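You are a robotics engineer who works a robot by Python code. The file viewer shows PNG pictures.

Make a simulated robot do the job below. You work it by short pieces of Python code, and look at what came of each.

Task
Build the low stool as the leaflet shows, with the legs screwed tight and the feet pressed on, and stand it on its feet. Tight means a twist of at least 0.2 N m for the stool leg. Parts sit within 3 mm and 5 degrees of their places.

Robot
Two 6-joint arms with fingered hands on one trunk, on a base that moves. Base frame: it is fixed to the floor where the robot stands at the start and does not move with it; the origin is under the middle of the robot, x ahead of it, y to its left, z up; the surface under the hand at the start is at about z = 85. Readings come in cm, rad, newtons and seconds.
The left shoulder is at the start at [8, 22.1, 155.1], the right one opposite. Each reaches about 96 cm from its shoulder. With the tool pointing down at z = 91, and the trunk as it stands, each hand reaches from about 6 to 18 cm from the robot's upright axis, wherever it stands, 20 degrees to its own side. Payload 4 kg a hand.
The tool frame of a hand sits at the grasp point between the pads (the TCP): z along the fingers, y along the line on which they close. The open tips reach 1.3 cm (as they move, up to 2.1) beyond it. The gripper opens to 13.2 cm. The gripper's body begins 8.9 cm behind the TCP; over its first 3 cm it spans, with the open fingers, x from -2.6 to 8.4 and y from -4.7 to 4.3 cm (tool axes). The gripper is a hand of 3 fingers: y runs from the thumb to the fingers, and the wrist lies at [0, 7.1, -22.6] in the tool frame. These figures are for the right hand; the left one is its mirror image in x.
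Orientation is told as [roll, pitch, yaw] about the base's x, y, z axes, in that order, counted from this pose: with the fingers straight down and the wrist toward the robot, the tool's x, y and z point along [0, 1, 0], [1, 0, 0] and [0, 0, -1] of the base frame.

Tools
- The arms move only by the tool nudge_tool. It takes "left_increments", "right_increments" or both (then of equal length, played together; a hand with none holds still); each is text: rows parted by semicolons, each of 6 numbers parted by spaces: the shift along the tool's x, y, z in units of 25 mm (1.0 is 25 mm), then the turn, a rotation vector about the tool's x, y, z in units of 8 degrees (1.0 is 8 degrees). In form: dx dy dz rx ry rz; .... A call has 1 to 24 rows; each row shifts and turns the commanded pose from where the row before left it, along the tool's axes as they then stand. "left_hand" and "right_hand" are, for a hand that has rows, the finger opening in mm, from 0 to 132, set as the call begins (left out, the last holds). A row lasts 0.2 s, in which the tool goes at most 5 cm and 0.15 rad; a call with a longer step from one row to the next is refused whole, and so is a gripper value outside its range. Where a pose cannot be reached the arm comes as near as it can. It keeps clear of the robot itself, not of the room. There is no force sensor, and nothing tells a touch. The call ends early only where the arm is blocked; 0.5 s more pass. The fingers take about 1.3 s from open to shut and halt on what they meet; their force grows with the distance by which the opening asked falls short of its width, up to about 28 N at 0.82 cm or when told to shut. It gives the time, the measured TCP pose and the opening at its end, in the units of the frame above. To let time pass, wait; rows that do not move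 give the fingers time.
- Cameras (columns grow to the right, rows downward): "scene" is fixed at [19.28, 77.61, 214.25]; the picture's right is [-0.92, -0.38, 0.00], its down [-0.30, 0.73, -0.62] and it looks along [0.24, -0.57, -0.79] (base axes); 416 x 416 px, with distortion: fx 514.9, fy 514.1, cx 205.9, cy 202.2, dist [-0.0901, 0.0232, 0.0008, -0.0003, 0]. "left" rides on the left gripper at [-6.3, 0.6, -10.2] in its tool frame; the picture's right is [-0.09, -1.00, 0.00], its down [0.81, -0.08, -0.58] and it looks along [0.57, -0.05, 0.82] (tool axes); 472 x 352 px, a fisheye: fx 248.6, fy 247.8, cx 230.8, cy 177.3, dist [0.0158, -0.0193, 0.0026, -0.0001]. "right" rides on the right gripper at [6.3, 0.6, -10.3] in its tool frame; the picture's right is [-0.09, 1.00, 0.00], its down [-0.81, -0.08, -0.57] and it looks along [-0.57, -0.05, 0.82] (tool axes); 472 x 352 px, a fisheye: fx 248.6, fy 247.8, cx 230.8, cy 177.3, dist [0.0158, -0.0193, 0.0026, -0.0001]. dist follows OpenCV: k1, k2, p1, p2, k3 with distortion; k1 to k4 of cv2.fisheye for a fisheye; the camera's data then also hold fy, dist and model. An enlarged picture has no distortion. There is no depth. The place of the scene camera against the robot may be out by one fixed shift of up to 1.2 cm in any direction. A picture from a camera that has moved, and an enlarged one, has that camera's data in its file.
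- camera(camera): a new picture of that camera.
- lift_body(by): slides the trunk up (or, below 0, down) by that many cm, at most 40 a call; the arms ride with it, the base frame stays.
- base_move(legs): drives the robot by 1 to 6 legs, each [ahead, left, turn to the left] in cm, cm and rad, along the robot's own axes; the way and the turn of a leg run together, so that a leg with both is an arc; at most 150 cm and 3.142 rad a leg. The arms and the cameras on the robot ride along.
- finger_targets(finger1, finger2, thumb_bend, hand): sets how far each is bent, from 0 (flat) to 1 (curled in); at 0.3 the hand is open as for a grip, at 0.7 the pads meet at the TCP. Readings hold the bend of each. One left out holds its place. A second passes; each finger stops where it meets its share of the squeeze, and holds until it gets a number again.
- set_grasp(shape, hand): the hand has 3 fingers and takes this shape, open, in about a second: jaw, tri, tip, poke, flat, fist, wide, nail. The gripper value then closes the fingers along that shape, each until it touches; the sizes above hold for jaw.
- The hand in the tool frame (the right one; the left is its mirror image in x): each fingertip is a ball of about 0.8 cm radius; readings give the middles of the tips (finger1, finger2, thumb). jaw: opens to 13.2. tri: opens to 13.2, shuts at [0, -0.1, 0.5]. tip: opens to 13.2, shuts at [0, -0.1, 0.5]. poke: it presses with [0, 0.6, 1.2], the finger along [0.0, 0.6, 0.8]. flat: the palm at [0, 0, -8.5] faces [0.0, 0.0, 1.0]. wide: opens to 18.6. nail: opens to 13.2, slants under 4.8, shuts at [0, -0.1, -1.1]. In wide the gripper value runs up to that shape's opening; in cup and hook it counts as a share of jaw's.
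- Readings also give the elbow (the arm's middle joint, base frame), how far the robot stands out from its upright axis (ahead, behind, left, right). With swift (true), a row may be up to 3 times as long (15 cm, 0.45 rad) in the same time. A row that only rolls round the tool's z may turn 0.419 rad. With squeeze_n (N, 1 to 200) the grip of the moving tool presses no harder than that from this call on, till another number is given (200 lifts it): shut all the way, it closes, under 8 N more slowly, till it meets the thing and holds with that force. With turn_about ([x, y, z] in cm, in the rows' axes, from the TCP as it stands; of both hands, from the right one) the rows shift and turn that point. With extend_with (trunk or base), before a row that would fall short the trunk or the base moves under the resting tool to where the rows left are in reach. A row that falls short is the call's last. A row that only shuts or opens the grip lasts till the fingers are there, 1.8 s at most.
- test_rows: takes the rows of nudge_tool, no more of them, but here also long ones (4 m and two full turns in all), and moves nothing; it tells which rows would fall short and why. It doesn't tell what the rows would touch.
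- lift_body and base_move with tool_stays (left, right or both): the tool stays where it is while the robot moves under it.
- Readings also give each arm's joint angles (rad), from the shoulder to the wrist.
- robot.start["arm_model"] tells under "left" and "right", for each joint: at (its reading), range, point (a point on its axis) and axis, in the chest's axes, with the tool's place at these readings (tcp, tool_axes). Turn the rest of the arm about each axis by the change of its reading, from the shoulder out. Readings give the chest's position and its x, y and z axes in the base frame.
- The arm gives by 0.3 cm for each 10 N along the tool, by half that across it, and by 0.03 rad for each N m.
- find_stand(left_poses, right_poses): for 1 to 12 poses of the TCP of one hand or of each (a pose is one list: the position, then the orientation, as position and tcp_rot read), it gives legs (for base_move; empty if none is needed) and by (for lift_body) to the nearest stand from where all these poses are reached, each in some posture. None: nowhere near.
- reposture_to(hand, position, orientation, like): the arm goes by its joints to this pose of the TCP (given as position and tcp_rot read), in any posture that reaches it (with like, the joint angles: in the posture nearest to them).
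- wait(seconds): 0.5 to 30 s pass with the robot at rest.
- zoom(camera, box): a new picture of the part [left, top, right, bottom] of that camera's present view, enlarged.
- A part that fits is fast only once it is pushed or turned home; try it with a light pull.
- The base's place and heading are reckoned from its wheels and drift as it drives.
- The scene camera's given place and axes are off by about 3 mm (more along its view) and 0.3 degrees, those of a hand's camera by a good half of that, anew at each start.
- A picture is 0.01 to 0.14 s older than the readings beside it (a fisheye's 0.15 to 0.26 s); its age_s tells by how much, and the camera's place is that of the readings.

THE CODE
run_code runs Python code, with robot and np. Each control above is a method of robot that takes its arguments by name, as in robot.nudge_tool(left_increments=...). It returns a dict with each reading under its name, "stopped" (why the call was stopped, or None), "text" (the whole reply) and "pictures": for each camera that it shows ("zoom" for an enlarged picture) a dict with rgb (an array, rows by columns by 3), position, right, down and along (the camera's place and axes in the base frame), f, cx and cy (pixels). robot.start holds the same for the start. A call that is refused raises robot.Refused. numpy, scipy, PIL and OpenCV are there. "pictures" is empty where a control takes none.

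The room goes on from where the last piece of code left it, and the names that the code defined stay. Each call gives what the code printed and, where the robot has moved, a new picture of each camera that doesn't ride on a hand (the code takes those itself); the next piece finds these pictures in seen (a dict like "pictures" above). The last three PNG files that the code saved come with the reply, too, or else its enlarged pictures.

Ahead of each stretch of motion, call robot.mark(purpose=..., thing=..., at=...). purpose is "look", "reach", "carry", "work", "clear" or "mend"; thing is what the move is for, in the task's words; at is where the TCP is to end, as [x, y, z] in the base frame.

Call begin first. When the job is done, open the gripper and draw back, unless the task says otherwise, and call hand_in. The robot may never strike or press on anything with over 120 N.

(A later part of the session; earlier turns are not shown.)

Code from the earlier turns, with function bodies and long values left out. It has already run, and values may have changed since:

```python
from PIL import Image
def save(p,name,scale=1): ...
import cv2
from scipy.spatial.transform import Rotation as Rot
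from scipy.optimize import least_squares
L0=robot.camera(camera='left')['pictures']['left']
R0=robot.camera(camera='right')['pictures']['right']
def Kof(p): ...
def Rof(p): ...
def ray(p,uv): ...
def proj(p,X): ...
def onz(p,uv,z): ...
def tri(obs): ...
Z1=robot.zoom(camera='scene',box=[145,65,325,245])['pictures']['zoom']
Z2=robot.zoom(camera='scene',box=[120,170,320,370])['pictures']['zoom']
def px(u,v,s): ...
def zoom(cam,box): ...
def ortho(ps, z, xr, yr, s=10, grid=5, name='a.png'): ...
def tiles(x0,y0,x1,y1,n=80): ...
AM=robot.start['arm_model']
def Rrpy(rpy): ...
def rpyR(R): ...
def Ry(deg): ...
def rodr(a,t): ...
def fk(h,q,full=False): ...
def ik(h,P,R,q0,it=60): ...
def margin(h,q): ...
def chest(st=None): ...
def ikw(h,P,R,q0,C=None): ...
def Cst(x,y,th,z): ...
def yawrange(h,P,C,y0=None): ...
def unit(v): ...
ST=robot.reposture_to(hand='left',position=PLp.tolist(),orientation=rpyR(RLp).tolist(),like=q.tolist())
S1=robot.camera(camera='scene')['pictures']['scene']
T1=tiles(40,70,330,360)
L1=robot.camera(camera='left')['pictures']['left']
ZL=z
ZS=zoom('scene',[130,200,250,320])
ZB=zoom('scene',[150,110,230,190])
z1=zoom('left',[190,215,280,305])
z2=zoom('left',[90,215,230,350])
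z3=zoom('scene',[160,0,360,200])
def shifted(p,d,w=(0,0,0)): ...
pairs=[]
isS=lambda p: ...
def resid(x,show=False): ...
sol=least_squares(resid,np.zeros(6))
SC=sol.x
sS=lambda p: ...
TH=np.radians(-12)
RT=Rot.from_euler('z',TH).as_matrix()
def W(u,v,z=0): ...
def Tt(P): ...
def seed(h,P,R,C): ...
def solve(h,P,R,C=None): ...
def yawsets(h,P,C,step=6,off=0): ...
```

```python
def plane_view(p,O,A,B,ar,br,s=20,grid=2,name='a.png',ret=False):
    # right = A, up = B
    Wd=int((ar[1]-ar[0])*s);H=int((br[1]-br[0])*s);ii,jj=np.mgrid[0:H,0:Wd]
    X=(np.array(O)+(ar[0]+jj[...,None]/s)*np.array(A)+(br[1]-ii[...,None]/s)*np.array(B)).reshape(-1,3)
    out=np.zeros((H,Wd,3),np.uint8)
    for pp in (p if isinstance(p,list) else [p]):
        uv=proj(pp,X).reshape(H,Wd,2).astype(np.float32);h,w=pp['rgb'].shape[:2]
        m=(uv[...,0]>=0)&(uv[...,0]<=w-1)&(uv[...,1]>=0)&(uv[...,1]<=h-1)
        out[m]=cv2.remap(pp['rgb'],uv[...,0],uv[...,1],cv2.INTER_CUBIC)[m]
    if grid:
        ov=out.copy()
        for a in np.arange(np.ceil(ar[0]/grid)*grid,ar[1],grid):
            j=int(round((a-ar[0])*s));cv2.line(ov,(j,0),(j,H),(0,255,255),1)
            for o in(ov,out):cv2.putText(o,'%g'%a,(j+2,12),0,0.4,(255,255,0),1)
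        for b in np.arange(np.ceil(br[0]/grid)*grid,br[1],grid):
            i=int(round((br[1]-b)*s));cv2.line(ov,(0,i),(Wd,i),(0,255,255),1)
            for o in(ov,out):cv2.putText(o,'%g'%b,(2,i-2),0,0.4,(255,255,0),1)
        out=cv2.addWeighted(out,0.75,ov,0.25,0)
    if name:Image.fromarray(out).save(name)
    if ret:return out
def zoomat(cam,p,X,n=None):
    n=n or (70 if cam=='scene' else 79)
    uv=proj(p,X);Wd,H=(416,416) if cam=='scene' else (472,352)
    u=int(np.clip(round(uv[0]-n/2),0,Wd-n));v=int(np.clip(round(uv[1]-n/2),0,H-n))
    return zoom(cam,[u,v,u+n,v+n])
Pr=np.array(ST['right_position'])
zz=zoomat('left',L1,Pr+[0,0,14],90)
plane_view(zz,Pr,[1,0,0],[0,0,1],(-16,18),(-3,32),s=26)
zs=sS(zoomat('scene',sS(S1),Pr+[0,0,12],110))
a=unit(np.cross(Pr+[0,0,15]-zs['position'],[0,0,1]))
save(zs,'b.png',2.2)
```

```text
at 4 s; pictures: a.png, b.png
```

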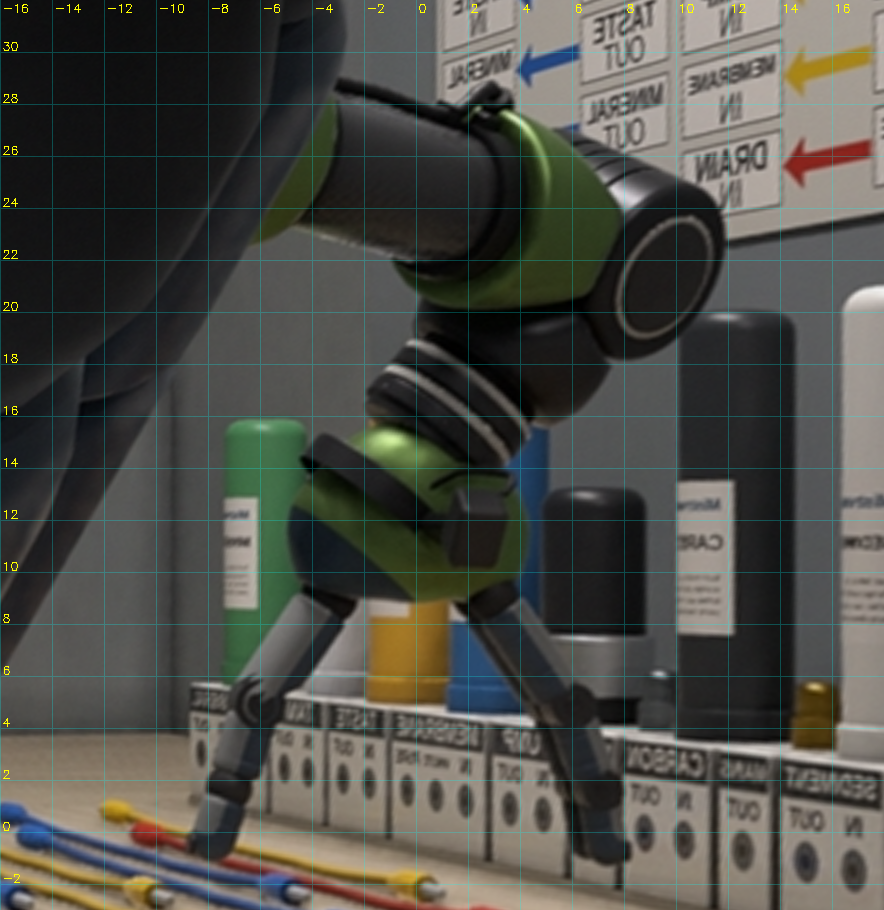

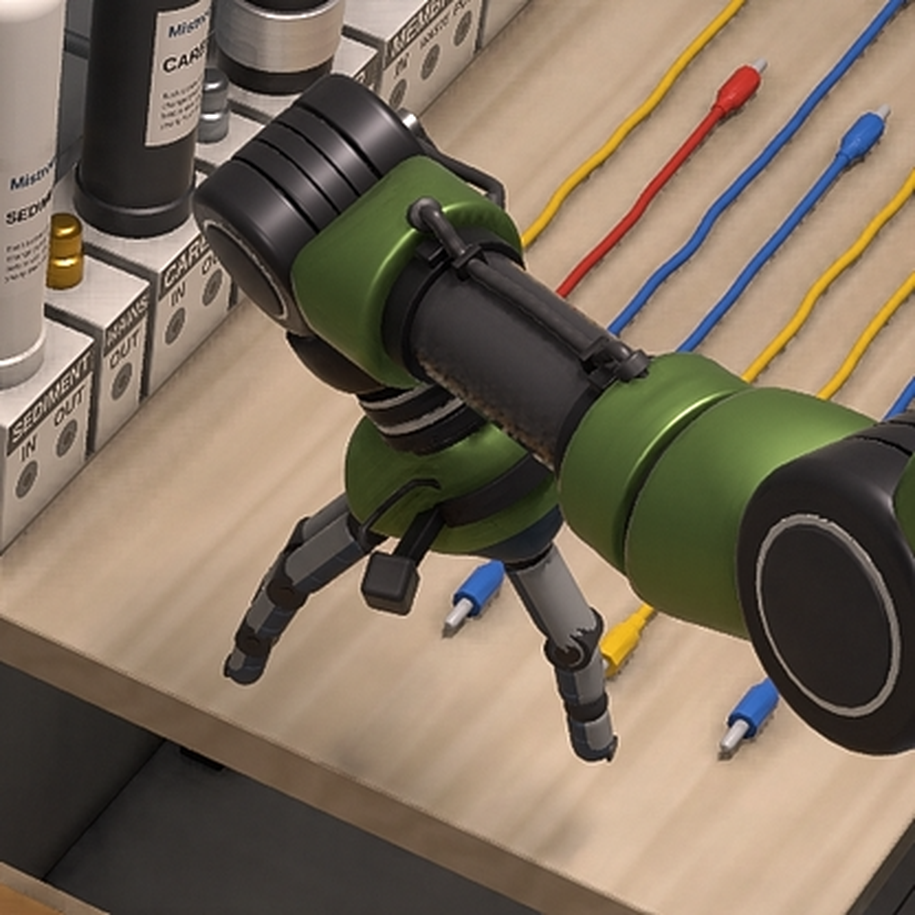

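```python
ZC=sS(zoom('scene',[190,150,310,270]))
def tp(uv,z): return Tt(onz(ZC,px(*uv,2.4),z))
for n,a,za,b,zb in [('A',(251,137),70.7,(7,409),70.7),('B',(310,218),71.7,(114,437),71.7),('S1',(511,245),71.7,(250,517),71.7),('C',(669,266),70.9,(448,523),72),('S2',(934,319),70.8,(723,592),72),('D',(358,618),70.7,(675,792),70.7)]:
    A_,B_=tp(a,za),tp(b,zb);print(n,A_,B_,(A_+B_)/2,np.linalg.norm(A_-B_).round(2),np.degrees(np.arctan2(*(B_-A_)[[1,0]])).round(1))
for n,a,z in [('w1',(411,102),71.5),('w2',(565,154),71.5),('w3',(818,282),71.5),('w4',(693,417),71.5),('f',(634,494),73.3)]: print(n,tp(a,z))
jobs=[('S1',57.4,-21,70.5,177.5),('S2',38.6,-28.6,70.5,179),('C',49.7,-25.3,70.5,179),('A',69.2,-20.8,70,180),('B',63.8,-20.3,70.5,178),('D',44,-10.5,70,90),('D-',44,-10.5,70,-90),('w1',65.2,-35.6,70,80),('w3',44.9,-36.8,70,80),('w4',45.5,-27,70,150),
('barF',46.4,12.5,73,178),('barB',61.3,12.2,73,178),('wBL',61.6,21.6,74,180),('wFR',46,3,74,180),('l1',85.6,-16.3,98,160),('l4',85.3,-37,98,150),('s1',77.2,-14.8,78,150),('s4',77.2,-35.8,78,80),('f',81,-17,72,150),
('hbarF',46.4,12.5,108,178),('hbarB',61.3,12.2,108,178),('hR',53.5,3,108,-92),('hL',54.2,21.8,108,-92),('hR+',53.5,3,108,88),('sBL',61.6,21.6,116,180),('sFR',46,3,116,180)]
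def Ct(u,v,hd,z): return Cst(*W(u,v)[:2],TH+np.radians(hd),z)
for u,v,hd in [(14,-9.5,0),(16,-9,-6)]:
    print('stand',u,v,hd)
    for n,a,b,z,y in jobs:
        print('  ',n,[round(float(solve('right',W(a,b,z),Ry(y-12),Ct(u,v,hd,zc))[1]),2) for zc in (128,134,140,146,152,158)])
    for n,a,b in [('FR',46,3),('BR',61,2.7),('FL',46.8,22),('BL',61.6,21.6)]:
        print('  ',n,[yawsets('right',W(a,b,100),Ct(u,v,hd,zc),off=-12) for zc in (140,149,158)])
```

```text
A [ 70.371 -30.544  70.7  ] [ 70.421 -11.565  70.7  ] [ 70.396 -21.055  70.7  ] 18.98 89.8
B [ 65.129 -27.241  71.7  ] [ 65.346 -12.256  71.7  ] [ 65.238 -19.748  71.7  ] 14.99 89.2
S1 [ 57.01  -30.912  71.7  ] [ 58.282 -11.97   71.7  ] [ 57.646 -21.441  71.7  ] 18.98 86.2
C [ 50.958 -34.421  70.9  ] [ 51.203 -16.169  72.   ] [ 51.081 -25.295  71.45 ] 18.29 89.2
S2 [ 39.96  -38.401  70.8  ] [ 40.025 -19.538  72.   ] [ 39.993 -28.97   71.4  ] 18.9 89.8
D [ 52.143 -10.776  70.7  ] [ 37.097 -10.721  70.7  ] [ 44.62  -10.748  70.7  ] 15.05 179.8
w1 [ 65.199 -35.791  71.5  ]
w2 [ 57.859 -37.019  71.5  ]
w3 [ 44.935 -36.827  71.5  ]
w4 [ 45.724 -27.199  71.5  ]
f [ 45.19  -20.927  73.3  ]
stand 14 -9.5 0
   S1 [0.31, 0.37, 0.44, 0.56, 0.78, 0.33]
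   S2 [0.27, 0.34, 0.42, 0.55, 0.66, 0.81]
   C [0.22, 0.27, 0.34, 0.43, 0.62, 0.8]
   A [0.16, 0.2, 0.26, 0.39, -0.04, -0.2]
   B [0.25, 0.3, 0.37, 0.49, 0.7, -0.12]
   D [-0.33, -0.12, 0.07, 0.25, 0.49, -0.09]
   D- [0.53, 0.71, 0.88, 0.94, 1.04, 0.59]
   w1 [0.18, 0.32, 0.48, 0.67, -0.09, -0.27]
   w3 [0.18, 0.31, 0.44, 0.58, 0.73, 0.66]
   w4 [0.4, 0.59, 0.71, 0.77, 0.87, 0.83]
   barF [0.5, 0.64, 0.68, 0.68, -0.09, -0.28]
   barB [0.74, 0.89, 0.59, -0.1, -0.3, -0.52]
   wBL [0.66, -0.03, -0.16, -0.31, -0.48, -0.65]
   wFR [0.5, 0.64, 0.76, 0.76, 0.76, -0.03]
   l1 [0.38, 0.43, 0.49, 0.56, 0.64, 0.56]
   l4 [0.24, 0.28, 0.33, 0.38, 0.44, 0.54]
   s1 [0.63, 0.77, 0.93, 0.63, -0.09, -0.31]
   s4 [0.15, 0.29, 0.45, -0.03, -0.17, -0.32]
   f [0.82, 0.79, -0.01, -0.2, -0.4, -0.6]
   hbarF [-0.21, -0.09, 0.03, 0.14, 0.27, 0.39]
   hbarB [0.05, 0.14, 0.25, 0.36, 0.49, 0.62]
   hR [-0.18, -0.02, 0.12, 0.26, 0.41, 0.56]
   hL [0.2, 0.27, 0.31, 0.36, 0.41, 0.47]
   hR+ [-0.99, -0.99, -0.94, -0.84, -0.68, -0.48]
   sBL [0.12, 0.18, 0.25, 0.34, 0.45, 0.56]
   sFR [-0.5, -0.39, -0.25, -0.08, 0.07, 0.21]
   FR [[[-180, -138], [-114, -54], [168, 174]], [[-180, -138], [-114, -36], [150, 174]], [[-180, -132], [-114, -18], [126, 174]]]
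   BR [[[-180, -150], [-126, -60], [138, 174]], [[-180, -150], [-126, -42], [120, 174]], [[-180, -150], [-132, -12], [96, 174]]]
   FL [[[-180, -126], [-102, -24], [150, 174]], [[-180, -126], [-102, 0], [132, 174]], [[-180, -126], [-108, 0], [132, 174]]]
   BL [[[-180, -138], [-114, -12], [120, 174]], [[-180, -138], [-114, -36], [144, 174]], [[-180, -138], [-120, -72]]]
stand 16 -9 -6
   S1 [0.31, 0.37, 0.44, 0.56, 0.79, 0.25]
   S2 [0.27, 0.34, 0.43, 0.56, 0.67, 0.81]
   C [0.22, 0.27, 0.34, 0.44, 0.63, 0.79]
   A [0.16, 0.2, 0.27, 0.4, -0.06, -0.21]
   B [0.25, 0.3, 0.38, 0.49, 0.68, -0.13]
   D [-0.33, -0.11, 0.07, 0.26, 0.49, -0.1]
   D- [0.54, 0.72, 0.89, 0.95, 1.05, 0.56]
   w1 [0.18, 0.32, 0.48, 0.65, -0.1, -0.28]
   w3 [0.17, 0.3, 0.44, 0.57, 0.73, 0.65]
   w4 [0.41, 0.59, 0.71, 0.78, 0.88, 0.82]
   barF [0.51, 0.58, 0.58, 0.58, -0.1, -0.29]
   barB [0.74, 0.83, 0.56, -0.11, -0.31, -0.52]
   wBL [0.63, -0.28, -0.17, -0.32, -0.49, -0.66]
   wFR [0.5, 0.64, 0.66, 0.66, 0.66, -0.03]
   l1 [0.39, 0.44, 0.49, 0.56, 0.65, 0.51]
   l4 [0.25, 0.29, 0.33, 0.38, 0.45, 0.55]
   s1 [0.63, 0.78, 0.94, 0.6, -0.1, -0.32]
   s4 [0.15, 0.29, 0.46, -0.06, -0.18, -0.33]
   f [0.83, 0.76, -0.03, -0.21, -0.41, -0.61]
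   hbarF [-0.21, -0.09, 0.04, 0.15, 0.27, 0.4]
   hbarB [0.06, 0.15, 0.25, 0.37, 0.49, 0.62]
   hR [-0.18, -0.02, 0.12, 0.26, 0.41, 0.56]
   hL [0.21, 0.28, 0.32, 0.37, 0.42, 0.48]
   hR+ [-0.99, -0.98, -0.93, -0.83, -0.67, -0.47]
   sBL [0.13, 0.19, 0.26, 0.35, 0.46, 0.57]
   sFR [-0.49, -0.38, -0.24, -0.08, 0.08, 0.22]
   FR [[[-180, -138], [-114, -54], [168, 174]], [[-180, -138], [-114, -36], [144, 174]], [[-180, -138], [-114, -18], [126, 174]]]
   BR [[[-180, -150], [-126, -60], [138, 174]], [[-180, -150], [-126, -42], [120, 174]], [[-180, -150], [-132, -12], [96, 174]]]
   FL [[[-180, -126], [-102, -24], [150, 174]], [[-180, -126], [-102, 0], [126, 174]], [[-180, -126], [-108, 0], [132, 174]]]
   BL [[[-180, -138], [-114, -18], [120, 174]], [[-180, -138], [-120, -42], [144, 174]], [[-174, -138], [-120, -78]]]
at 4 s; pictures: 083_zoom.png
```

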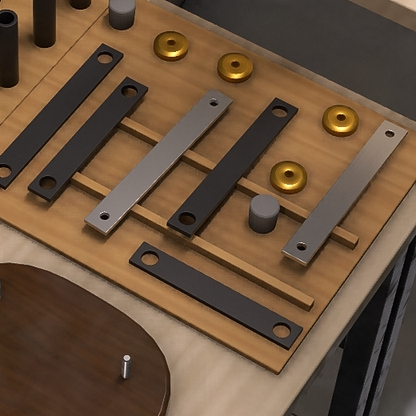

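```python
from scipy.spatial.transform import Slerp
def pose(h,st=None):
    st=st or ST
    return np.array(st[h+'_position'],float),Rrpy(st[h+'_tcp_rot'])
CMD={h:pose(h) for h in('left','right')}
CMD['right']=(CMD['right'][0],Ry(0))
def dense(P0,R0,wps,blend):
    Ps=[np.array(P0,float)]+[np.array(w[0],float) for w in wps];Rs=[R0]+[w[1] for w in wps]
    seg=[Rot.from_matrix(Rs[i+1]@Rs[i].T).as_rotvec() for i in range(len(wps))]
    Ln=np.array([max(np.linalg.norm(Ps[i+1]-Ps[i]),np.linalg.norm(seg[i])*25,1e-4) for i in range(len(wps))])
    S=np.r_[0,np.cumsum(Ln)];ss=np.linspace(0,S[-1],400)
    b=[0]+[min(blend,Ln[i]*0.5,Ln[i+1]*0.5) for i in range(len(wps)-1)]+[0]
    def ramp(x,w): return max(x,0) if w<=0 or abs(x)>=w else (x+w)**2/(4*w)
    out=[]
    for s in ss:
        P=Ps[0].copy();R=R0
        for i in range(len(wps)):
            f=(ramp(s-S[i],b[i])-ramp(s-S[i+1],b[i+1]))/Ln[i]
            P=P+f*(Ps[i+1]-Ps[i])
            if f>0:R=Rot.from_rotvec(seg[i]*f).as_matrix()@R
        out.append((P,R))
    return out
def plan(h,wps,v=4.0,w=0.135,vend=1.0,vstart=1.2,blend=3.0,acc=1.2,N=None,start=None):
    P0,R0=start or CMD[h];D=dense(P0,R0,wps,blend)
    dp=np.array([np.linalg.norm(D[i+1][0]-D[i][0]) for i in range(len(D)-1)])
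    dr=np.array([np.linalg.norm(Rot.from_matrix(D[i+1][1]@D[i][1].T).as_rotvec()) for i in range(len(D)-1)])
    ds=np.maximum(np.maximum(dp,dr*v/w),1e-9);s=np.cumsum(ds)-ds/2;tot=ds.sum()
    vel=np.minimum(v,np.minimum(np.sqrt(vstart**2+2*acc*s),np.sqrt(vend**2+2*acc*(tot-s))))
    t=np.r_[0,np.cumsum(ds/vel)];n=N or max(1,int(np.ceil(t[-1])))
    out=[]
    for k in range(1,n+1):
        x=np.interp(t[-1]*k/n,t,np.arange(len(D)));i=min(int(x),len(D)-2);f=x-i
        out.append((D[i][0]*(1-f)+D[i+1][0]*f,Rot.from_rotvec(Rot.from_matrix(D[i+1][1]@D[i][1].T).as_rotvec()*f).as_matrix()@D[i][1]))
    out[-1]=(np.array(wps[-1][0],float),wps[-1][1])
    return out
def rows_of(start,path):
    P,R=start;rows=[]
    for p,r in path:
        rows.append(np.r_[R.T@(p-P)/2.5,np.degrees(Rot.from_matrix(R.T@r).as_rotvec())/8]);P,R=p,r
    return rows
def txt(rows): return '; '.join(' '.join('%.5f'%x for x in r) for r in rows)
def check(h,path,C=None,q=None,verbose=False):
    q=np.array(ST[h+'_joint angles'] if q is None else q);worst=9;jump=0
    for k,(p,r) in enumerate(path):
        q2,e=ikw(h,p,r,q,C);m=margin(h,q2) if e<1e-3 else -e
        jump=max(jump,np.abs(q2-q).max());q=q2;worst=min(worst,m)
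        if verbose:print(k,Tt(p),q,round(m,3))
    return round(float(worst),3),round(float(jump),2),q
LOG=[]
def yawt(R): return np.degrees(np.arctan2(R[1,1],R[0,1]))+12
def report(h='right'):
    P,R=pose(h);Pc,Rc=CMD[h]
    print(h,'t=%.1f'%ST['clock'],'tab',Tt(P),'yaw_t %.1f'%yawt(R),'err',Tt(P-Pc),Tt(Rot.from_matrix(R@Rc.T).as_rotvec()),'w',ST[h+'_width'],'chest z',ST['chest position'][2],'stopped:',ST['stopped'])
def run(h,path,grip=None,force=False,quiet=False,**kw):
    global ST
    m,j,_=check(h,path)
    if m<0.0 and not force: raise RuntimeError('unreachable %s %s'%(m,j))
    n=len(path);nc=int(np.ceil(n/24));k=0
    for c in range(nc):
        part=path[k:k+24];k+=24
        a={h+'_increments':txt(rows_of(CMD[h],part))}
        if grip is not None and c==0:a[h+'_hand']=float(grip)
        ST=robot.nudge_tool(**a,**kw);CMD[h]=part[-1];LOG.append((h,CMD[h],{k_:v_ for k_,v_ in ST.items() if k_!='pictures'}))
        if ST['stopped']:
            report(h);print(ST['text']);CMD[h]=pose(h);raise RuntimeError('stopped')
    if not quiet:report(h)
def go(h,wps,grip=None,force=False,kw={},**k): run(h,plan(h,wps,**k),grip,force,**kw)
def Yt(y): return Ry(y-12)
Ph=np.array([41.6,-12.4,88.])
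path=plan('right',[((42,-36,92),Ry(75)),(Ph,Ry(176))],blend=8)
print(len(path),check('right',path,verbose=True))
print(robot.test_rows(right_increments=txt(rows_of(CMD['right'],path)))['text'])
```

```text
0 [ 51.364 -42.167  91.208] [ 0.627  0.359  0.     1.096 -0.462 -1.99  -0.76 ] 0.017
1 [ 51.145 -40.935  91.27 ] [ 0.595  0.321  0.     1.154 -0.499 -1.977 -0.834] 0.03
2 [ 50.855 -39.31   91.352] [ 0.553  0.273  0.     1.225 -0.542 -1.954 -0.928] 0.053
3 [ 50.559 -37.649  91.436] [ 0.508  0.227  0.     1.292 -0.581 -1.924 -1.02 ] 0.083
4 [ 50.262 -35.988  91.52 ] [ 0.463  0.182  0.     1.354 -0.613 -1.89  -1.106] 0.117
5 [ 49.966 -34.327  91.604] [ 0.417  0.139  0.     1.411 -0.639 -1.851 -1.189] 0.156
6 [ 49.67  -32.666  91.688] [ 0.371  0.099  0.     1.464 -0.66  -1.809 -1.267] 0.198
7 [ 49.374 -31.005  91.771] [ 0.324  0.06   0.     1.513 -0.676 -1.764 -1.342] 0.243
8 [ 49.073 -29.341  91.836] [ 0.277  0.023  0.     1.558 -0.688 -1.716 -1.414] 0.291
9 [ 48.751 -27.664  91.825] [ 0.229 -0.013  0.     1.598 -0.695 -1.665 -1.482] 0.342
10 [ 48.409 -25.974  91.735] [ 0.181 -0.047  0.     1.631 -0.698 -1.611 -1.547] 0.396
11 [ 48.046 -24.269  91.565] [ 0.133 -0.078  0.     1.66  -0.697 -1.554 -1.609] 0.453
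12 [ 47.662 -22.552  91.316] [ 0.085 -0.108  0.     1.682 -0.694 -1.495 -1.669] 0.512
13 [ 47.264 -20.825  91.016] [ 0.036 -0.135  0.     1.7   -0.687 -1.434 -1.729] 0.573
14 [ 46.867 -19.099  90.716] [-0.011 -0.16   0.     1.715 -0.678 -1.373 -1.789] 0.634
15 [ 46.469 -17.372  90.416] [-0.058 -0.181  0.     1.726 -0.665 -1.312 -1.851] 0.696
16 [ 46.071 -15.645  90.116] [-0.103 -0.2    0.     1.734 -0.649 -1.25  -1.916] 0.757
17 [ 45.674 -13.919  89.815] [-0.146 -0.215  0.     1.738 -0.629 -1.188 -1.985] 0.819
18 [ 45.276 -12.192  89.515] [-0.188 -0.227  0.     1.74  -0.604 -1.127 -2.059] 0.826
19 [ 44.878 -10.466  89.215] [-0.227 -0.236  0.     1.739 -0.573 -1.067 -2.14 ] 0.827
20 [44.48  -8.739 88.915] [-0.265 -0.241  0.     1.734 -0.535 -1.009 -2.228] 0.774
21 [44.083 -7.013 88.614] [-0.299 -0.243  0.     1.727 -0.489 -0.953 -2.324] 0.678
22 [43.703 -5.362 88.327] [-0.33  -0.241  0.     1.718 -0.436 -0.903 -2.426] 0.576
23 [43.428 -4.168 88.12 ] [-0.351 -0.238  0.     1.709 -0.393 -0.87  -2.506] 0.496
24 [43.269 -3.48  88.   ] [-0.363 -0.236  0.     1.703 -0.365 -0.852 -2.554] 0.448
25 (0.017, 0.1, array([-0.363, -0.236,  0.   ,  1.703, -0.365, -0.852, -2.554]))
Traceback (most recent call last):
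  File "code16", line 73, in <module>
    print(robot.test_rows(right_increments=txt(rows_of(CMD['right'],path)))['text'])
          ~~~~~~~~~~~~~~~^^^^^^^^^^^^^^^^^^^^^^^^^^^^^^^^^^^^^^^^^^^^^^^^^^
Refused: the rows must be a list of 1 to 24 entries
at 4 s; pictures: none, as the robot has not moved
```

```python
path=plan('right',[((42,-36,92),Ry(75)),(Ph,Ry(176))],blend=8,N=24)
print(robot.test_rows(right_increments=txt(rows_of(CMD['right'],path)))['text'])
robot.mark(purpose='reach',thing='first silver bar',at=W(57.6,-21.4,88).tolist())
run('right',path,grip=48)
print(ST['text'],ST['pictures'].keys())
R1=robot.camera(camera='right')['pictures']['right'];save(R1,'a.png',2)
P,R=pose('right');print('cam in tool',R.T@(R1['position']-P),Rof(R1).T@R)
P,R=pose('right',robot.start);print('cam in tool',R.T@(R0['position']-P),Rof(R0).T@R)
```

```text
every row is in reach
right fingertips at the last pose, as now bent (base frame): [[34.0, -13.2, 87.6], [34.2, -10.8, 87.6], [48.9, -13.0, 87.7]]
right t=10.5 tab [43.366 -3.551 88.04 ] yaw_t 188.1 err [ 0.097 -0.071  0.04 ] [-0.001 -0.004  0.002] w 4.71 chest z 155.16 stopped: None
clock: 10.5
left_position: [18.03, 54.0, 96.02]
left_tcp_rot: [0.484, -0.005, -2.654]
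left_width: 13.17
left_shape: jaw
left_bend: [0.3, 0.3, 0.3]
left_fingertips: [[-1.16, 7.47, 0.44], [1.24, 7.43, 0.49], [0.04, -7.55, 0.33]]
left_joint angles: [1.604, -0.005, 0.0, 1.641, 0.826, -1.653, 2.269]
left_elbow: [7.76, 25.87, 117.61]
right_position: [41.68, -12.49, 88.04]
right_tcp_rot: [0.002, 0.004, 3.074]
right_width: 4.71
right_shape: jaw
right_bend: [0.56, 0.56, 0.56]
right_fingertips: [[1.21, 3.19, 0.51], [-1.19, 3.2, 0.51], [-0.06, -3.33, 0.32]]
right_joint angles: [-0.361, -0.244, 0.0, 1.714, -0.365, -0.846, -2.56]
right_elbow: [2.9, -24.04, 117.84]
right joints allow a turn about the tool's z of: [1.92, -0.175]
trunk travel left (down, up): [-80.4, 3.6]
robot x, y, heading: [0.03, -0.31, -0.003]
stands out: [48.7, 29.0, 66.2, 31.2]
chest position: [0.2, 0.13, 155.16]
chest axes: [[1.0, 0.0, -0.0008], [0.0, 1.0, -0.0008], [0.0008, 0.0008, 1.0]] dict_keys([])
cam in tool [  6.402   0.65  -10.18 ] [[-0.091  0.996 -0.001]
 [-0.814 -0.075 -0.576]
 [-0.573 -0.052  0.818]]
cam in tool [  6.12    0.444 -10.22 ] [[-0.092  0.996  0.002]
 [-0.815 -0.074 -0.575]
 [-0.572 -0.054  0.818]]
at 10 s; pictures: scene, a.png
```

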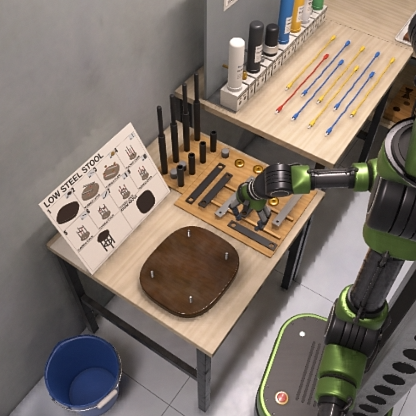

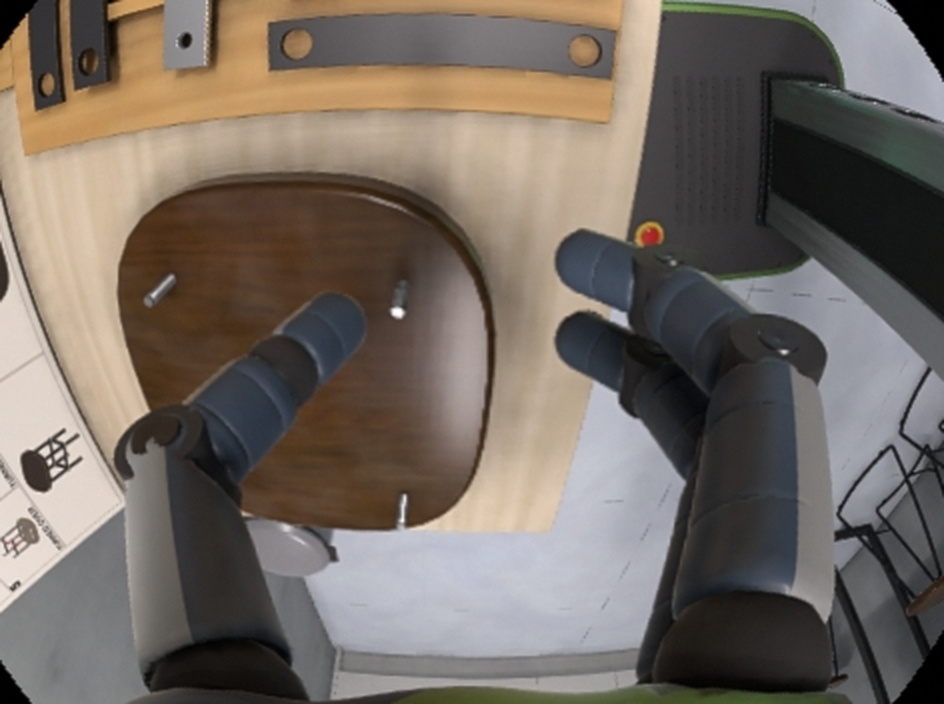

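```python
def shots(cam,pts,n=None,base=None):
    b=base or robot.camera(camera=cam)['pictures'][cam]
    return [zoomat(cam,b,X,n) for X in pts]
R1z=[zoom('right',[u,v,u+79,v+79]) for u,v in [(40,105),(160,110),(160,215),(110,0),(250,0),(10,0)]]
R1pose=(pose('right'),CMD['right'])
ST=robot.base_move(legs=[[15.0,-10.64,-0.209]]);print(ST['text'])
for h in CMD: CMD[h]=pose(h)
R2=robot.camera(camera='right')['pictures']['right'];save(R2,'a.png',2)
L2=robot.camera(camera='left')['pictures']['left'];save(L2,'b.png',2)
report()
```

```text
clock: 12.9
left_position: [42.73, 37.01, 95.91]
left_tcp_rot: [0.489, -0.002, -2.868]
left_width: 13.17
left_shape: jaw
left_bend: [0.3, 0.3, 0.3]
left_fingertips: [[-1.16, 7.47, 0.44], [1.24, 7.43, 0.49], [0.04, -7.55, 0.33]]
left_joint angles: [1.604, -0.005, 0.0, 1.639, 0.829, -1.655, 2.271]
left_elbow: [26.78, 11.41, 117.64]
right_position: [51.67, -33.1, 88.04]
right_tcp_rot: [0.001, 0.004, 2.862]
right_width: 4.71
right_shape: jaw
right_bend: [0.56, 0.56, 0.56]
right_fingertips: [[1.21, 3.19, 0.51], [-1.19, 3.2, 0.51], [-0.06, -3.33, 0.32]]
right_joint angles: [-0.361, -0.248, 0.0, 1.717, -0.365, -0.848, -2.56]
right_elbow: [11.28, -36.43, 117.86]
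trunk travel left (down, up): [-80.4, 3.6]
robot x, y, heading: [14.22, -11.99, -0.213]
stands out: [48.6, 29.0, 66.3, 31.1]
chest position: [13.87, -11.86, 155.14]
chest axes: [[0.9774, -0.2116, -0.0001], [0.2116, 0.9774, -0.0012], [0.0004, 0.0012, 1.0]]
right t=12.9 tab [ 57.423 -21.634  88.04 ] yaw_t 176.0 err [0. 0. 0.] [0. 0. 0.] w 4.71 chest z 155.14 stopped: None
at 13 s; pictures: scene, a.png, b.png
```

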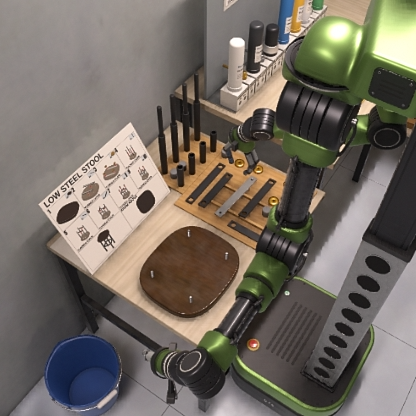

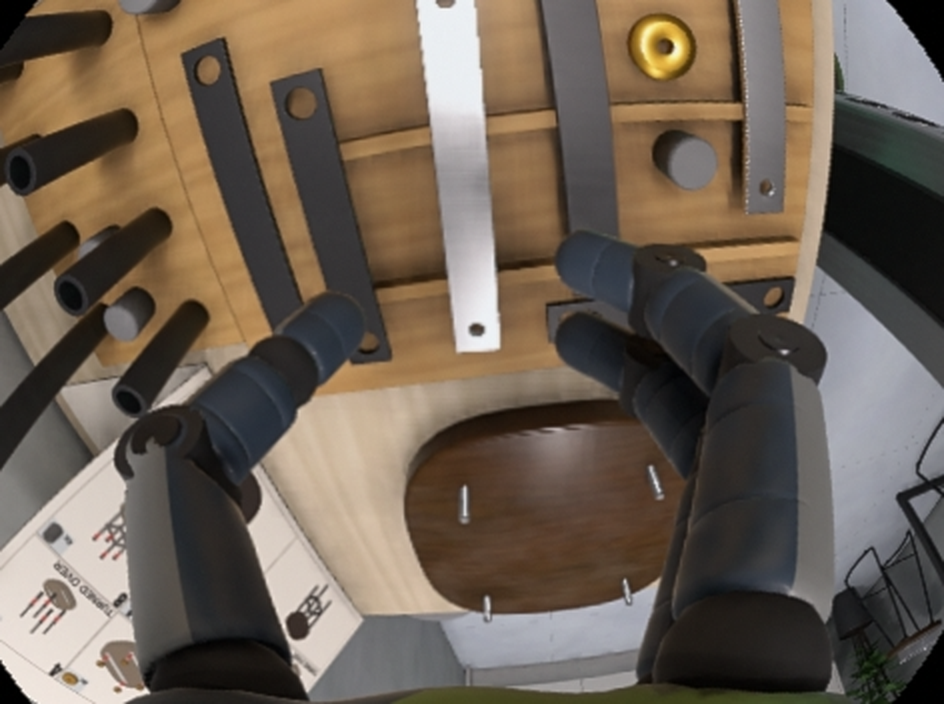

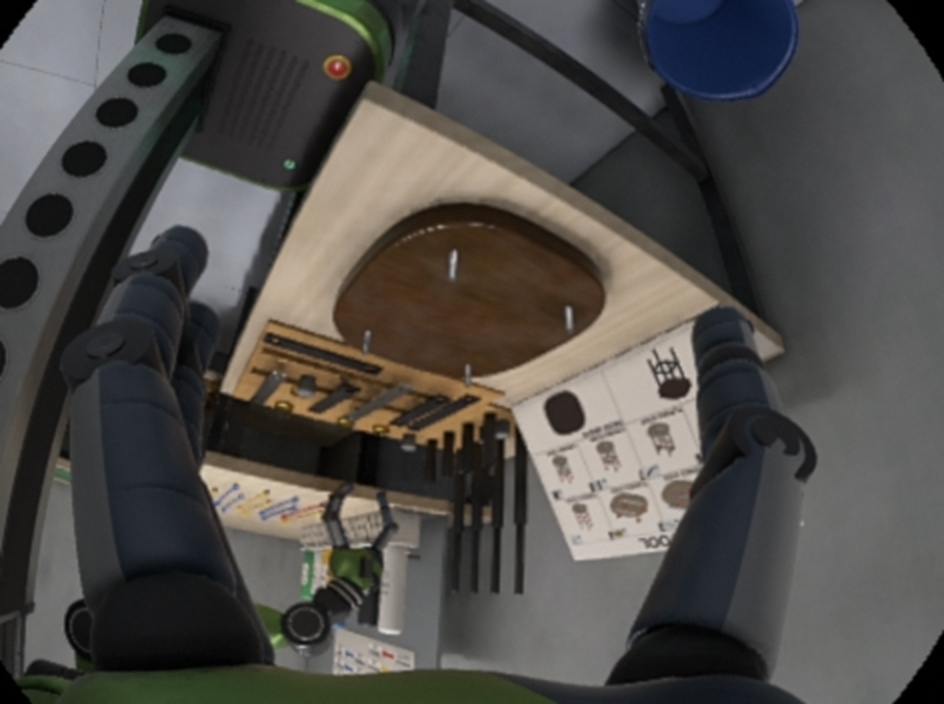

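```python
MNT={'right':(np.array([6.3,0.6,-10.3]),np.array([[-0.0915,0.996,0.0],[-0.8145,-0.0745,-0.5755],[-0.5725,-0.053,0.818]]).T)}
MNT['right']=(MNT['right'][0],Rot.from_matrix(MNT['right'][1]).as_matrix())
P,R=pose('left');MNT['left']=(np.array([-6.3,0.6,-10.2]),R.T@Rof(L2));print(MNT['left'],R.T@(L2['position']-P))
def withpose(p,pos,Rc):
    q=dict(p);q['position']=np.array(pos,float);q['right'],q['down'],q['along']=Rc.T;return q
def campose(h,PR=None):
    P,R=PR or pose(h);return P+R@MNT[h][0],R@MNT[h][1]
def montage(ims,name,cols=3,size=None):
    ims=[im if isinstance(im,np.ndarray) else im['rgb'] for im in ims]
    size=size or max(i.shape[0] for i in ims)
    ims=[cv2.resize(i,(size,size),interpolation=cv2.INTER_CUBIC) for i in ims]
    while len(ims)%cols: ims.append(np.zeros_like(ims[0]))
    Image.fromarray(np.vstack([np.hstack(ims[i:i+cols]) for i in range(0,len(ims),cols)])).save(name)
STUD={'FL':np.array([50.35,11.8,75.65]),'BL':np.array([64.74,8.32,75.65]),'BR':np.array([60.2,-10.02,75.65]),'FR':np.array([45.67,-6.59,75.65])}
PT={'S1l':W(58.28,-11.97,71.7),'S1r':W(57.01,-30.91,71.7),'Bl':W(65.35,-12.26,71.7),'Br':W(65.13,-27.24,71.7),'Al':W(70.42,-11.57,70.7),'Ar':W(70.37,-30.54,70.7),'Cl':W(51.2,-16.0,71.7),'Cr':W(50.9,-35,71.7),'S2l':W(40.02,-19.5,72),'S2r':W(39.96,-38.4,70.8),'Db':W(52.14,-10.78,70.7),'Df':W(37.1,-10.72,70.7)}
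R2z=shots('right',list(STUD.values())+[PT[k] for k in('S1l','Br','Ar','S2l','Df')],base=R2);montage(R2z,'a.png',size=400)
L2z=shots('left',list(STUD.values())+[PT['S1l'],PT['Df']],base=L2);montage(L2z,'b.png',size=400)
montage(R1z,'c.png',size=400)
```

```text
(array([ -6.3,   0.6, -10.2]), array([[-0.093,  0.815,  0.571],
       [-0.996, -0.076, -0.054],
       [-0.001, -0.574,  0.819]])) [ -6.242   0.563 -10.332]
at 13 s; pictures: a.png, b.png, c.png
```

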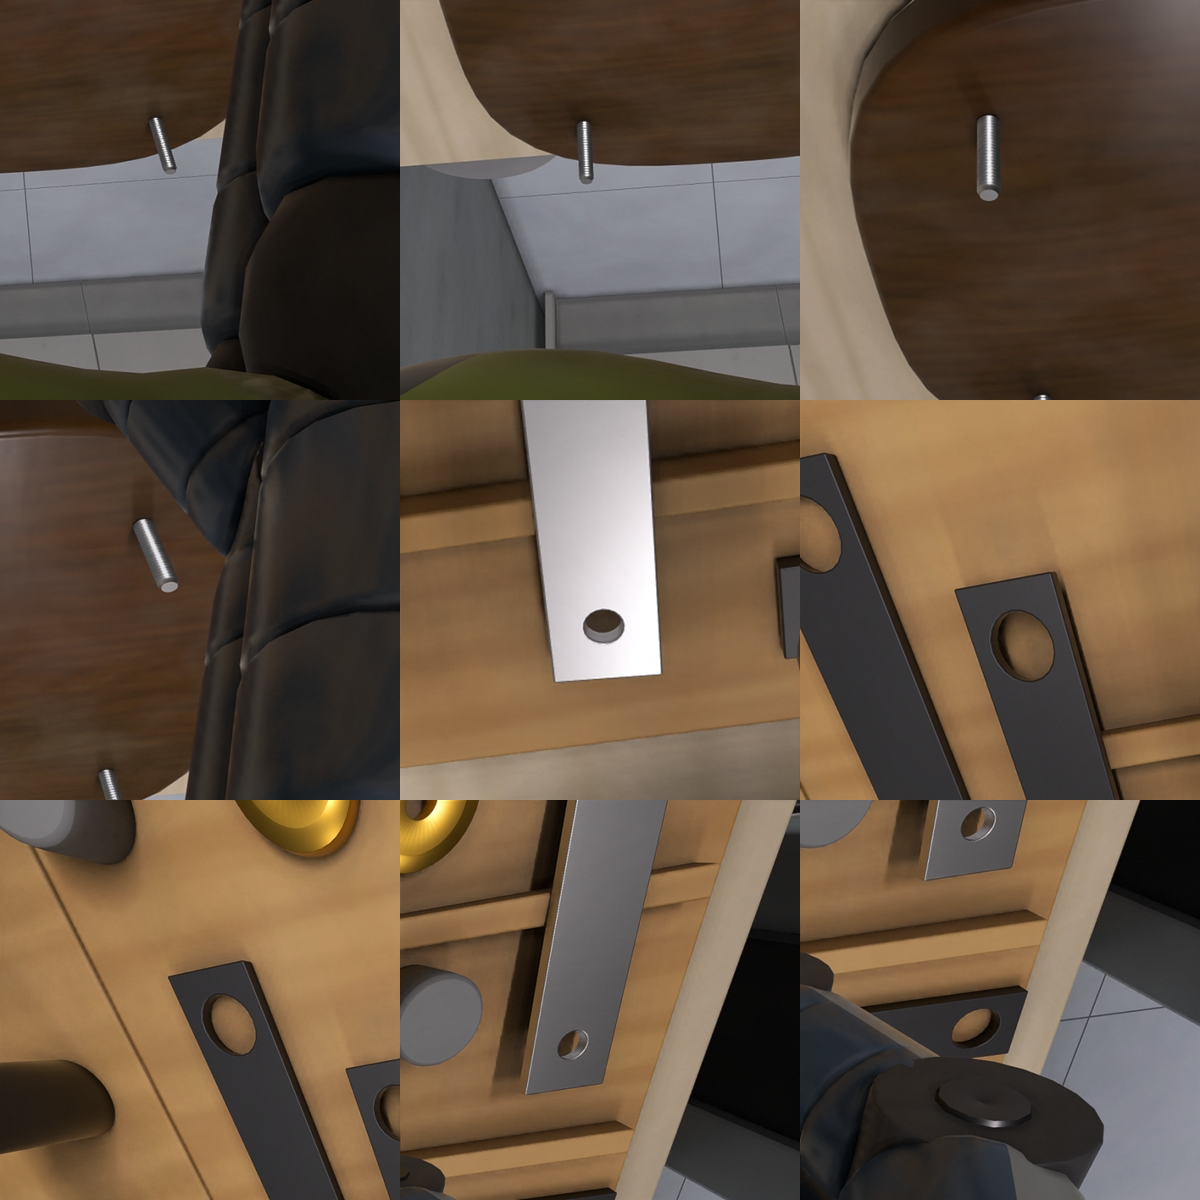

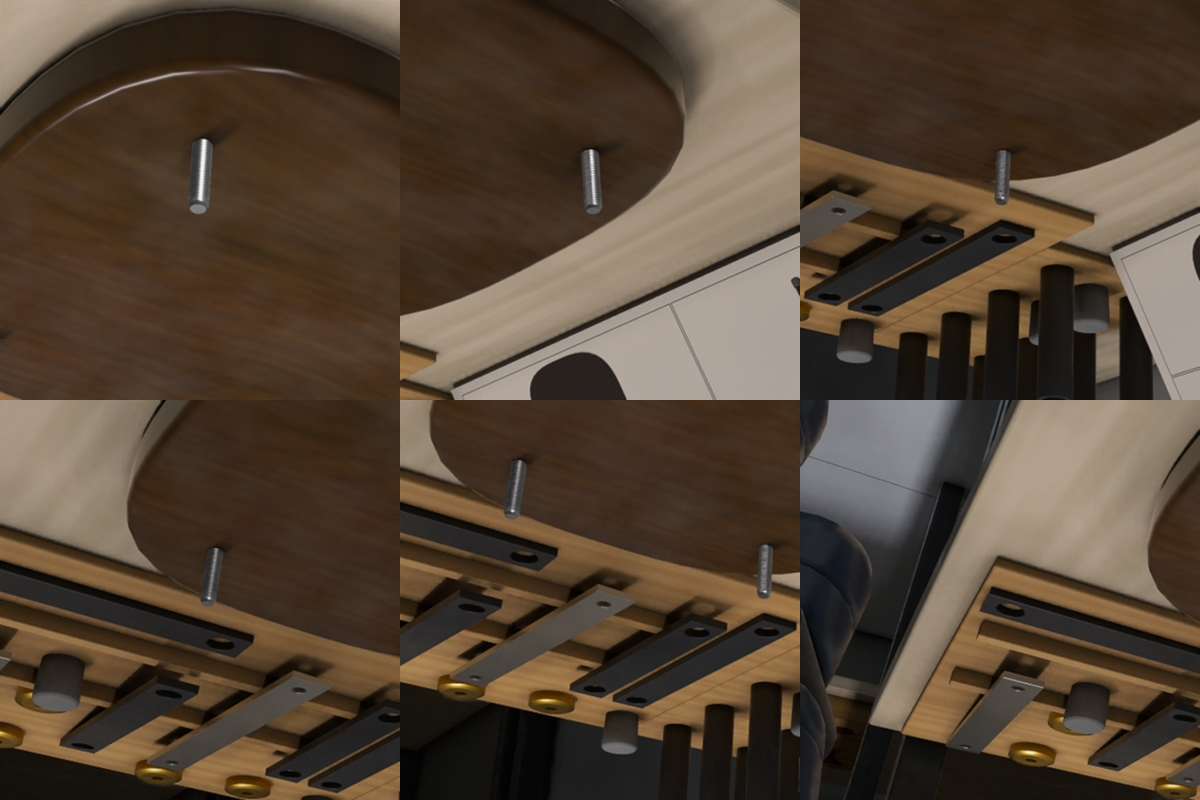

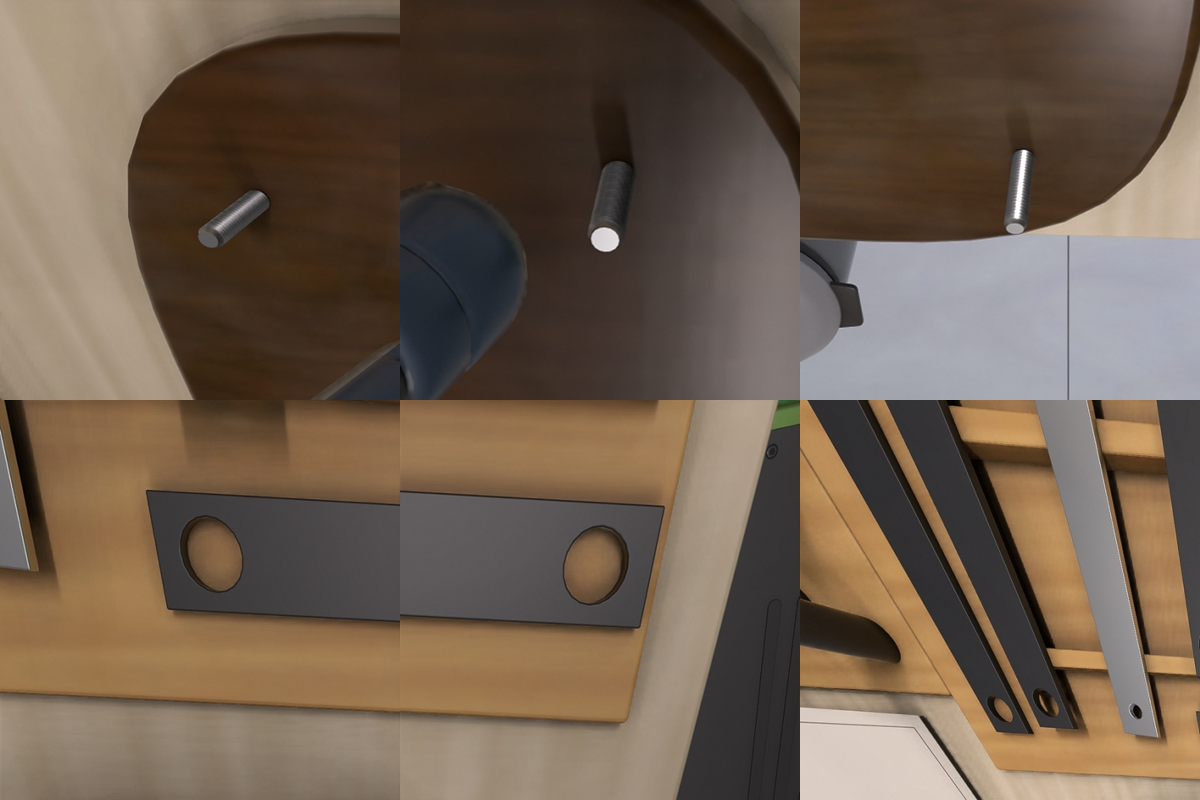

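```python
def mp(ims,x,y,cols=3,size=400):
    p=ims[int(y//size)*cols+int(x//size)];s=size/p['rgb'].shape[0]
    return p,px(x%size,y%size,s)
def camray(p,uv): return Rof(p).T@ray(p,uv)
VIEWS={};OBS=[]
def addview(n,h,PR,old=False): VIEWS[n]=dict(h=h,P=PR[0].copy(),R=PR[1].copy(),old=old)
def addobs(v,n,p,uv,sig=1.0): OBS.append((v,n,camray(p,uv),sig/p['f']))
addview('R0','right',pose('right',robot.start),True);addview('R1','right',R1pose[0],True)
addview('L1','left',(np.array([18.03,54.04,96.0]),Rrpy([0.486,-0.003,-2.654])),True)
addview('R2','right',pose('right'));addview('L2','left',pose('left'))
VIEWS['S']=dict(h='scene',P=np.array(S1['position']),R=Rof(S1),old=True)
for n,x,y in [('FL',171,170),('BL',586,180),('BR',989,195),('FR',169,586),('S1l',603.5,626),('Br',1023,645),('Ar',230,1025),('S2l',572,1044),('Df',975,1028)]: addobs('R2',n,*mp(R2z,x,y))
for n,x,y in [('FL',198,209),('BL',594,210),('BR',1001,202),('FR',207,602),('S1l',604,604),('S1r',476,677),('Bl',700,628),('Al',766,630),('Br',595,688),('Ar',637,699),('Db',524,557),('Df',1011,609),('S2l',1018,688),('S2r',967,746),('Cl',476,606)]: addobs('L2',n,*mp(L2z,x,y))
for n,x,y in [('BR',208,238),('FR',605,239),('FL',1016,228),('Db',211.5,554),('Df',596,565),('Al',1001,709),('Bl',1046,703),('S1l',1136,710)]: addobs('R1',n,*mp(R1z,x,y))
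for n,a in [('Ar',(251,137)),('Al',(7,409)),('Br',(310,218)),('Bl',(114,437)),('S1r',(511,245)),('S1l',(250,517)),('Cr',(669,266)),('Cl',(448,523)),('S2r',(934,319)),('S2l',(723,592)),('Db',(358,618)),('Df',(675,792)),('w1',(411,102)),('w2',(565,154)),('w3',(818,282)),('w4',(693,417)),('f1',(634,494))]:
    if n!='Cr': addobs('S',n,ZC,px(*a,2.4),0.7)
for n,a,b in [('FL',(505,803),(491,467)),('BL',(183,592),(671,551)),('BR',(490,254),(410,612)),('FR',(803,442),(225,546))]:
    addobs('S',n,ZS,px(*a,2.4),0.7);addobs('L1',n,ZL,px(*b,2),0.7)
for n,b in [('w1',(702,79)),('w2',(586,70)),('w3',(361,42)),('S2r',(276,61)),('s4',(921,173)),('Ar',(779,26))]: addobs('R0',n,R0,px(*b,2),0.7)
for n,b in [('w4',(665,46)),('f1',(691,164)),('s3',(21,172)),('s2',(70,296)),('s1',(128,399)),('S1r',(445,1))]: addobs('R2',n,R2,px(*b,2),0.7)
for n,a,b in [('s1',(374,712),(448,310)),('s2',(519,563),(350,323)),('s3',(658,418),(259,338)),('s4',(790,280),(175,349))]:
    addobs('S',n,ZB,px(*a,2.4),0.7);addobs('L1',n,z1,px(*b,2),0.8)
for n,a,b in [('l1',(65,198),(534,833)),('l2',(125,144),(428,827)),('l3',(183,93),(331,822)),('l4',(238,44),(241,817))]:
    addobs('S',n,Z1,px(*a,2),0.7);addobs('L1',n,z1,px(*b,2),0.8)
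PT.update(STUD)
for n,X in dict(w1=W(65.2,-35.8,71.5),w2=W(57.9,-37,71.5),w3=W(44.9,-36.8,71.5),w4=W(45.7,-27.2,71.5),f1=W(45.2,-20.9,73.3),s1=[72.3,-30.5,80.5],s2=[70.9,-37.4,80.5],s3=[69.4,-44.1,80.5],s4=[68,-51,80.5],l1=[80.3,-33.7,102.7],l2=[78.8,-40.5,102.7],l3=[77.2,-47.2,102.7],l4=[75.7,-53.9,102.7]).items(): PT[n]=np.array(X,float)
MNT0={h:(MNT[h][0].copy(),MNT[h][1].copy()) for h in MNT}
rv=lambda w: Rot.from_rotvec(w).as_matrix()
def bundle(show=True):
    global CAMS
    vn=list(VIEWS);pn=sorted({o[1] for o in OBS})
    def unpack(x):
        m={h:(MNT0[h][0]+x[6*i:6*i+3],rv(x[6*i+3:6*i+6])@MNT0[h][1]) for i,h in enumerate(('right','left'))}
        Ro=rv([0,0,x[14]]);to=np.r_[x[12:14],0];cams={}
        for i,v in enumerate(vn):
            d=x[15+6*i:21+6*i];V=VIEWS[v];P=V['P']+d[:3];R=rv(d[3:])@V['R']
            if V['h']!='scene':P,R=P+R@m[V['h']][0],R@m[V['h']][1]
            if V['old']:P,R=Ro@P+to,Ro@R
            cams[v]=(P,R)
        pts=dict(zip(pn,x[15+6*len(vn):].reshape(-1,3)))
        return m,cams,pts
    def f(x):
        m,cams,pts=unpack(x);r=[]
        for v,n,d,s in OBS:
            c=cams[v][1].T@(pts[n]-cams[v][0]);r.append((c[:2]/c[2]-d[:2]/d[2])/s)
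        pr=[x[0:3]/0.17,x[3:6]/0.003,x[6:9]/0.17,x[9:12]/0.003,x[12:14]/0.5,[x[14]/0.01]]
        for i,v in enumerate(vn):
            d=x[15+6*i:21+6*i];sc=VIEWS[v]['h']=='scene';pr+=[d[:3]/(0.8 if sc else 0.07),d[3:]/(0.005 if sc else 0.002)]
        return np.concatenate(r+pr)
    x0=np.r_[np.zeros(15+6*len(vn)),np.concatenate([PT[n] for n in pn])]
    s=least_squares(f,x0,loss='soft_l1',x_scale='jac');m,CAMS,pts=unpack(s.x);PT.update(pts);MNT.update(m)
    r=f(s.x)[:2*len(OBS)].reshape(-1,2)
    if show:
        print('mount',s.x[:12],'base',s.x[12:15],'rms',np.sqrt((r**2).mean()).round(2))
        for i,v in enumerate(vn):print(v,s.x[15+6*i:21+6*i])
        print('bad',[(o[0],o[1],rr.round(1)) for o,rr in zip(OBS,r) if np.abs(rr).max()>2])
        for n in pn:print(n,Tt(PT[n]))
bundle()
for a,b in [('FL','FR'),('BL','BR'),('FL','BL'),('FR','BR'),('S1l','S1r'),('S2l','S2r'),('Al','Ar'),('Bl','Br'),('Db','Df')]: print(a,b,np.linalg.norm(PT[a]-PT[b]).round(3),np.degrees(np.arctan2(*Tt(PT[a]-PT[b])[[1,0]])).round(2))
```

```text
mount [-0.16   0.067  0.118 -0.004  0.001  0.002  0.063 -0.021 -0.115  0.    -0.    -0.001] base [-0.107  0.216 -0.007] rms 0.51
R0 [ 0.005 -0.008  0.073  0.    -0.001  0.   ]
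R1 [-0.009  0.05  -0.078  0.    -0.    -0.002]
L1 [ 0.005 -0.027  0.026  0.001  0.     0.   ]
R2 [-0.002 -0.032 -0.015 -0.001  0.     0.001]
L2 [ 0.004  0.027 -0.005 -0.     0.     0.   ]
S [-0.568 -0.535 -0.327  0.     0.002  0.001]
bad [('S', 'Bl', array([-2.1,  1.5])), ('S', 'Cl', array([-2. , -0.4])), ('L1', 's1', array([ 0.2, -2.4]))]
Al [ 70.193 -11.37   71.244]
Ar [ 70.144 -30.361  71.253]
BL [61.682 21.638 75.86 ]
BR [61.044  2.687 75.921]
Bl [ 65.236 -11.871  72.216]
Br [ 64.805 -26.858  72.465]
Cl [ 50.927 -15.395  73.193]
Db [ 51.92  -10.483  71.331]
Df [ 36.923 -10.394  71.263]
FL [46.653 22.094 75.894]
FR [46.07   3.186 75.885]
S1l [ 57.997 -11.604  72.452]
S1r [ 56.681 -30.467  72.465]
S2l [ 39.766 -19.063  72.781]
S2r [ 39.715 -37.961  71.385]
f1 [ 45.142 -20.884  73.409]
l1 [ 85.72  -16.69  102.679]
l2 [ 85.658 -23.696 102.674]
l3 [ 85.522 -30.605 102.692]
l4 [ 85.419 -37.538 102.691]
s1 [ 77.415 -15.326  80.235]
s2 [ 77.303 -22.233  80.336]
s3 [ 77.193 -29.194  80.339]
s4 [ 77.176 -36.163  80.267]
w1 [ 65.072 -35.787  71.755]
w2 [ 57.75  -37.01   71.712]
w3 [ 44.839 -36.83   71.585]
w4 [ 45.637 -27.195  71.602]
FL FR 18.918 88.23
BL BR 18.961 88.07
FL BL 15.036 178.26
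FR BR 14.982 178.09
S1l S1r 18.909 86.01
S2l S2r 18.949 89.84
Al Ar 18.991 89.85
Bl Br 14.995 88.36
Db Df 14.997 -0.34
at 13 s; pictures: none, as the robot has not moved
```

```python
def cal(h,p,PR=None): return withpose(p,*campose(h,PR))
def calS(p): return withpose(p,*CAMS['S'])
def snap(cam):
    p=robot.camera(camera=cam)['pictures'][cam]
    return calS(p) if cam=='scene' else cal(cam,p)
def zat(cam,b,X,n=None): return withpose(zoomat(cam,b,X,n),b['position'],Rof(b))
U=W(1,0);V=W(0,1)
def top(ps,z,ur,vr,s=20,grid=2,name='a.png',ret=False):
    # up = +u, right = -v (labels are -v)
    return plane_view(ps,[0,0,z],-V,U,(-vr[1],-vr[0]),ur,s,grid,name,ret)
R2c=withpose(R2,*CAMS['R2'])
top([R2c],72.05,(34,74),(-36,-6),s=24,name='a.png')
def lift(by,**k):
    global ST
    z0={h:pose(h)[0] for h in CMD};ST=robot.lift_body(by=by,**k)
    for h in CMD:
        if k.get('tool_stays') not in (h,'both'): CMD[h]=(CMD[h][0]+[0,0,by],CMD[h][1])
    report()
robot.mark(purpose='reach',thing='first silver bar',at=W(57.34,-21.0,72.7).tolist())
lift(-13)
b=snap('right');R3z=[zat('right',b,X) for X in [PT['S1l'],W(57.3,-21,72.4),PT['BR'],PT['Bl']]]
l=snap('left');L3z=[zat('left',l,X) for X in [W(57.3,-21,73),PT['FL']]]
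montage(R3z+L3z,'b.png',size=400);save(b,'c.png',2)
```

```text
right t=14.9 tab [ 57.574 -21.622  75.21 ] yaw_t 176.0 err [0.151 0.012 0.17 ] [0. 0. 0.] w 4.71 chest z 142.16 stopped: None
at 15 s; pictures: scene, a.png, b.png, c.png
```

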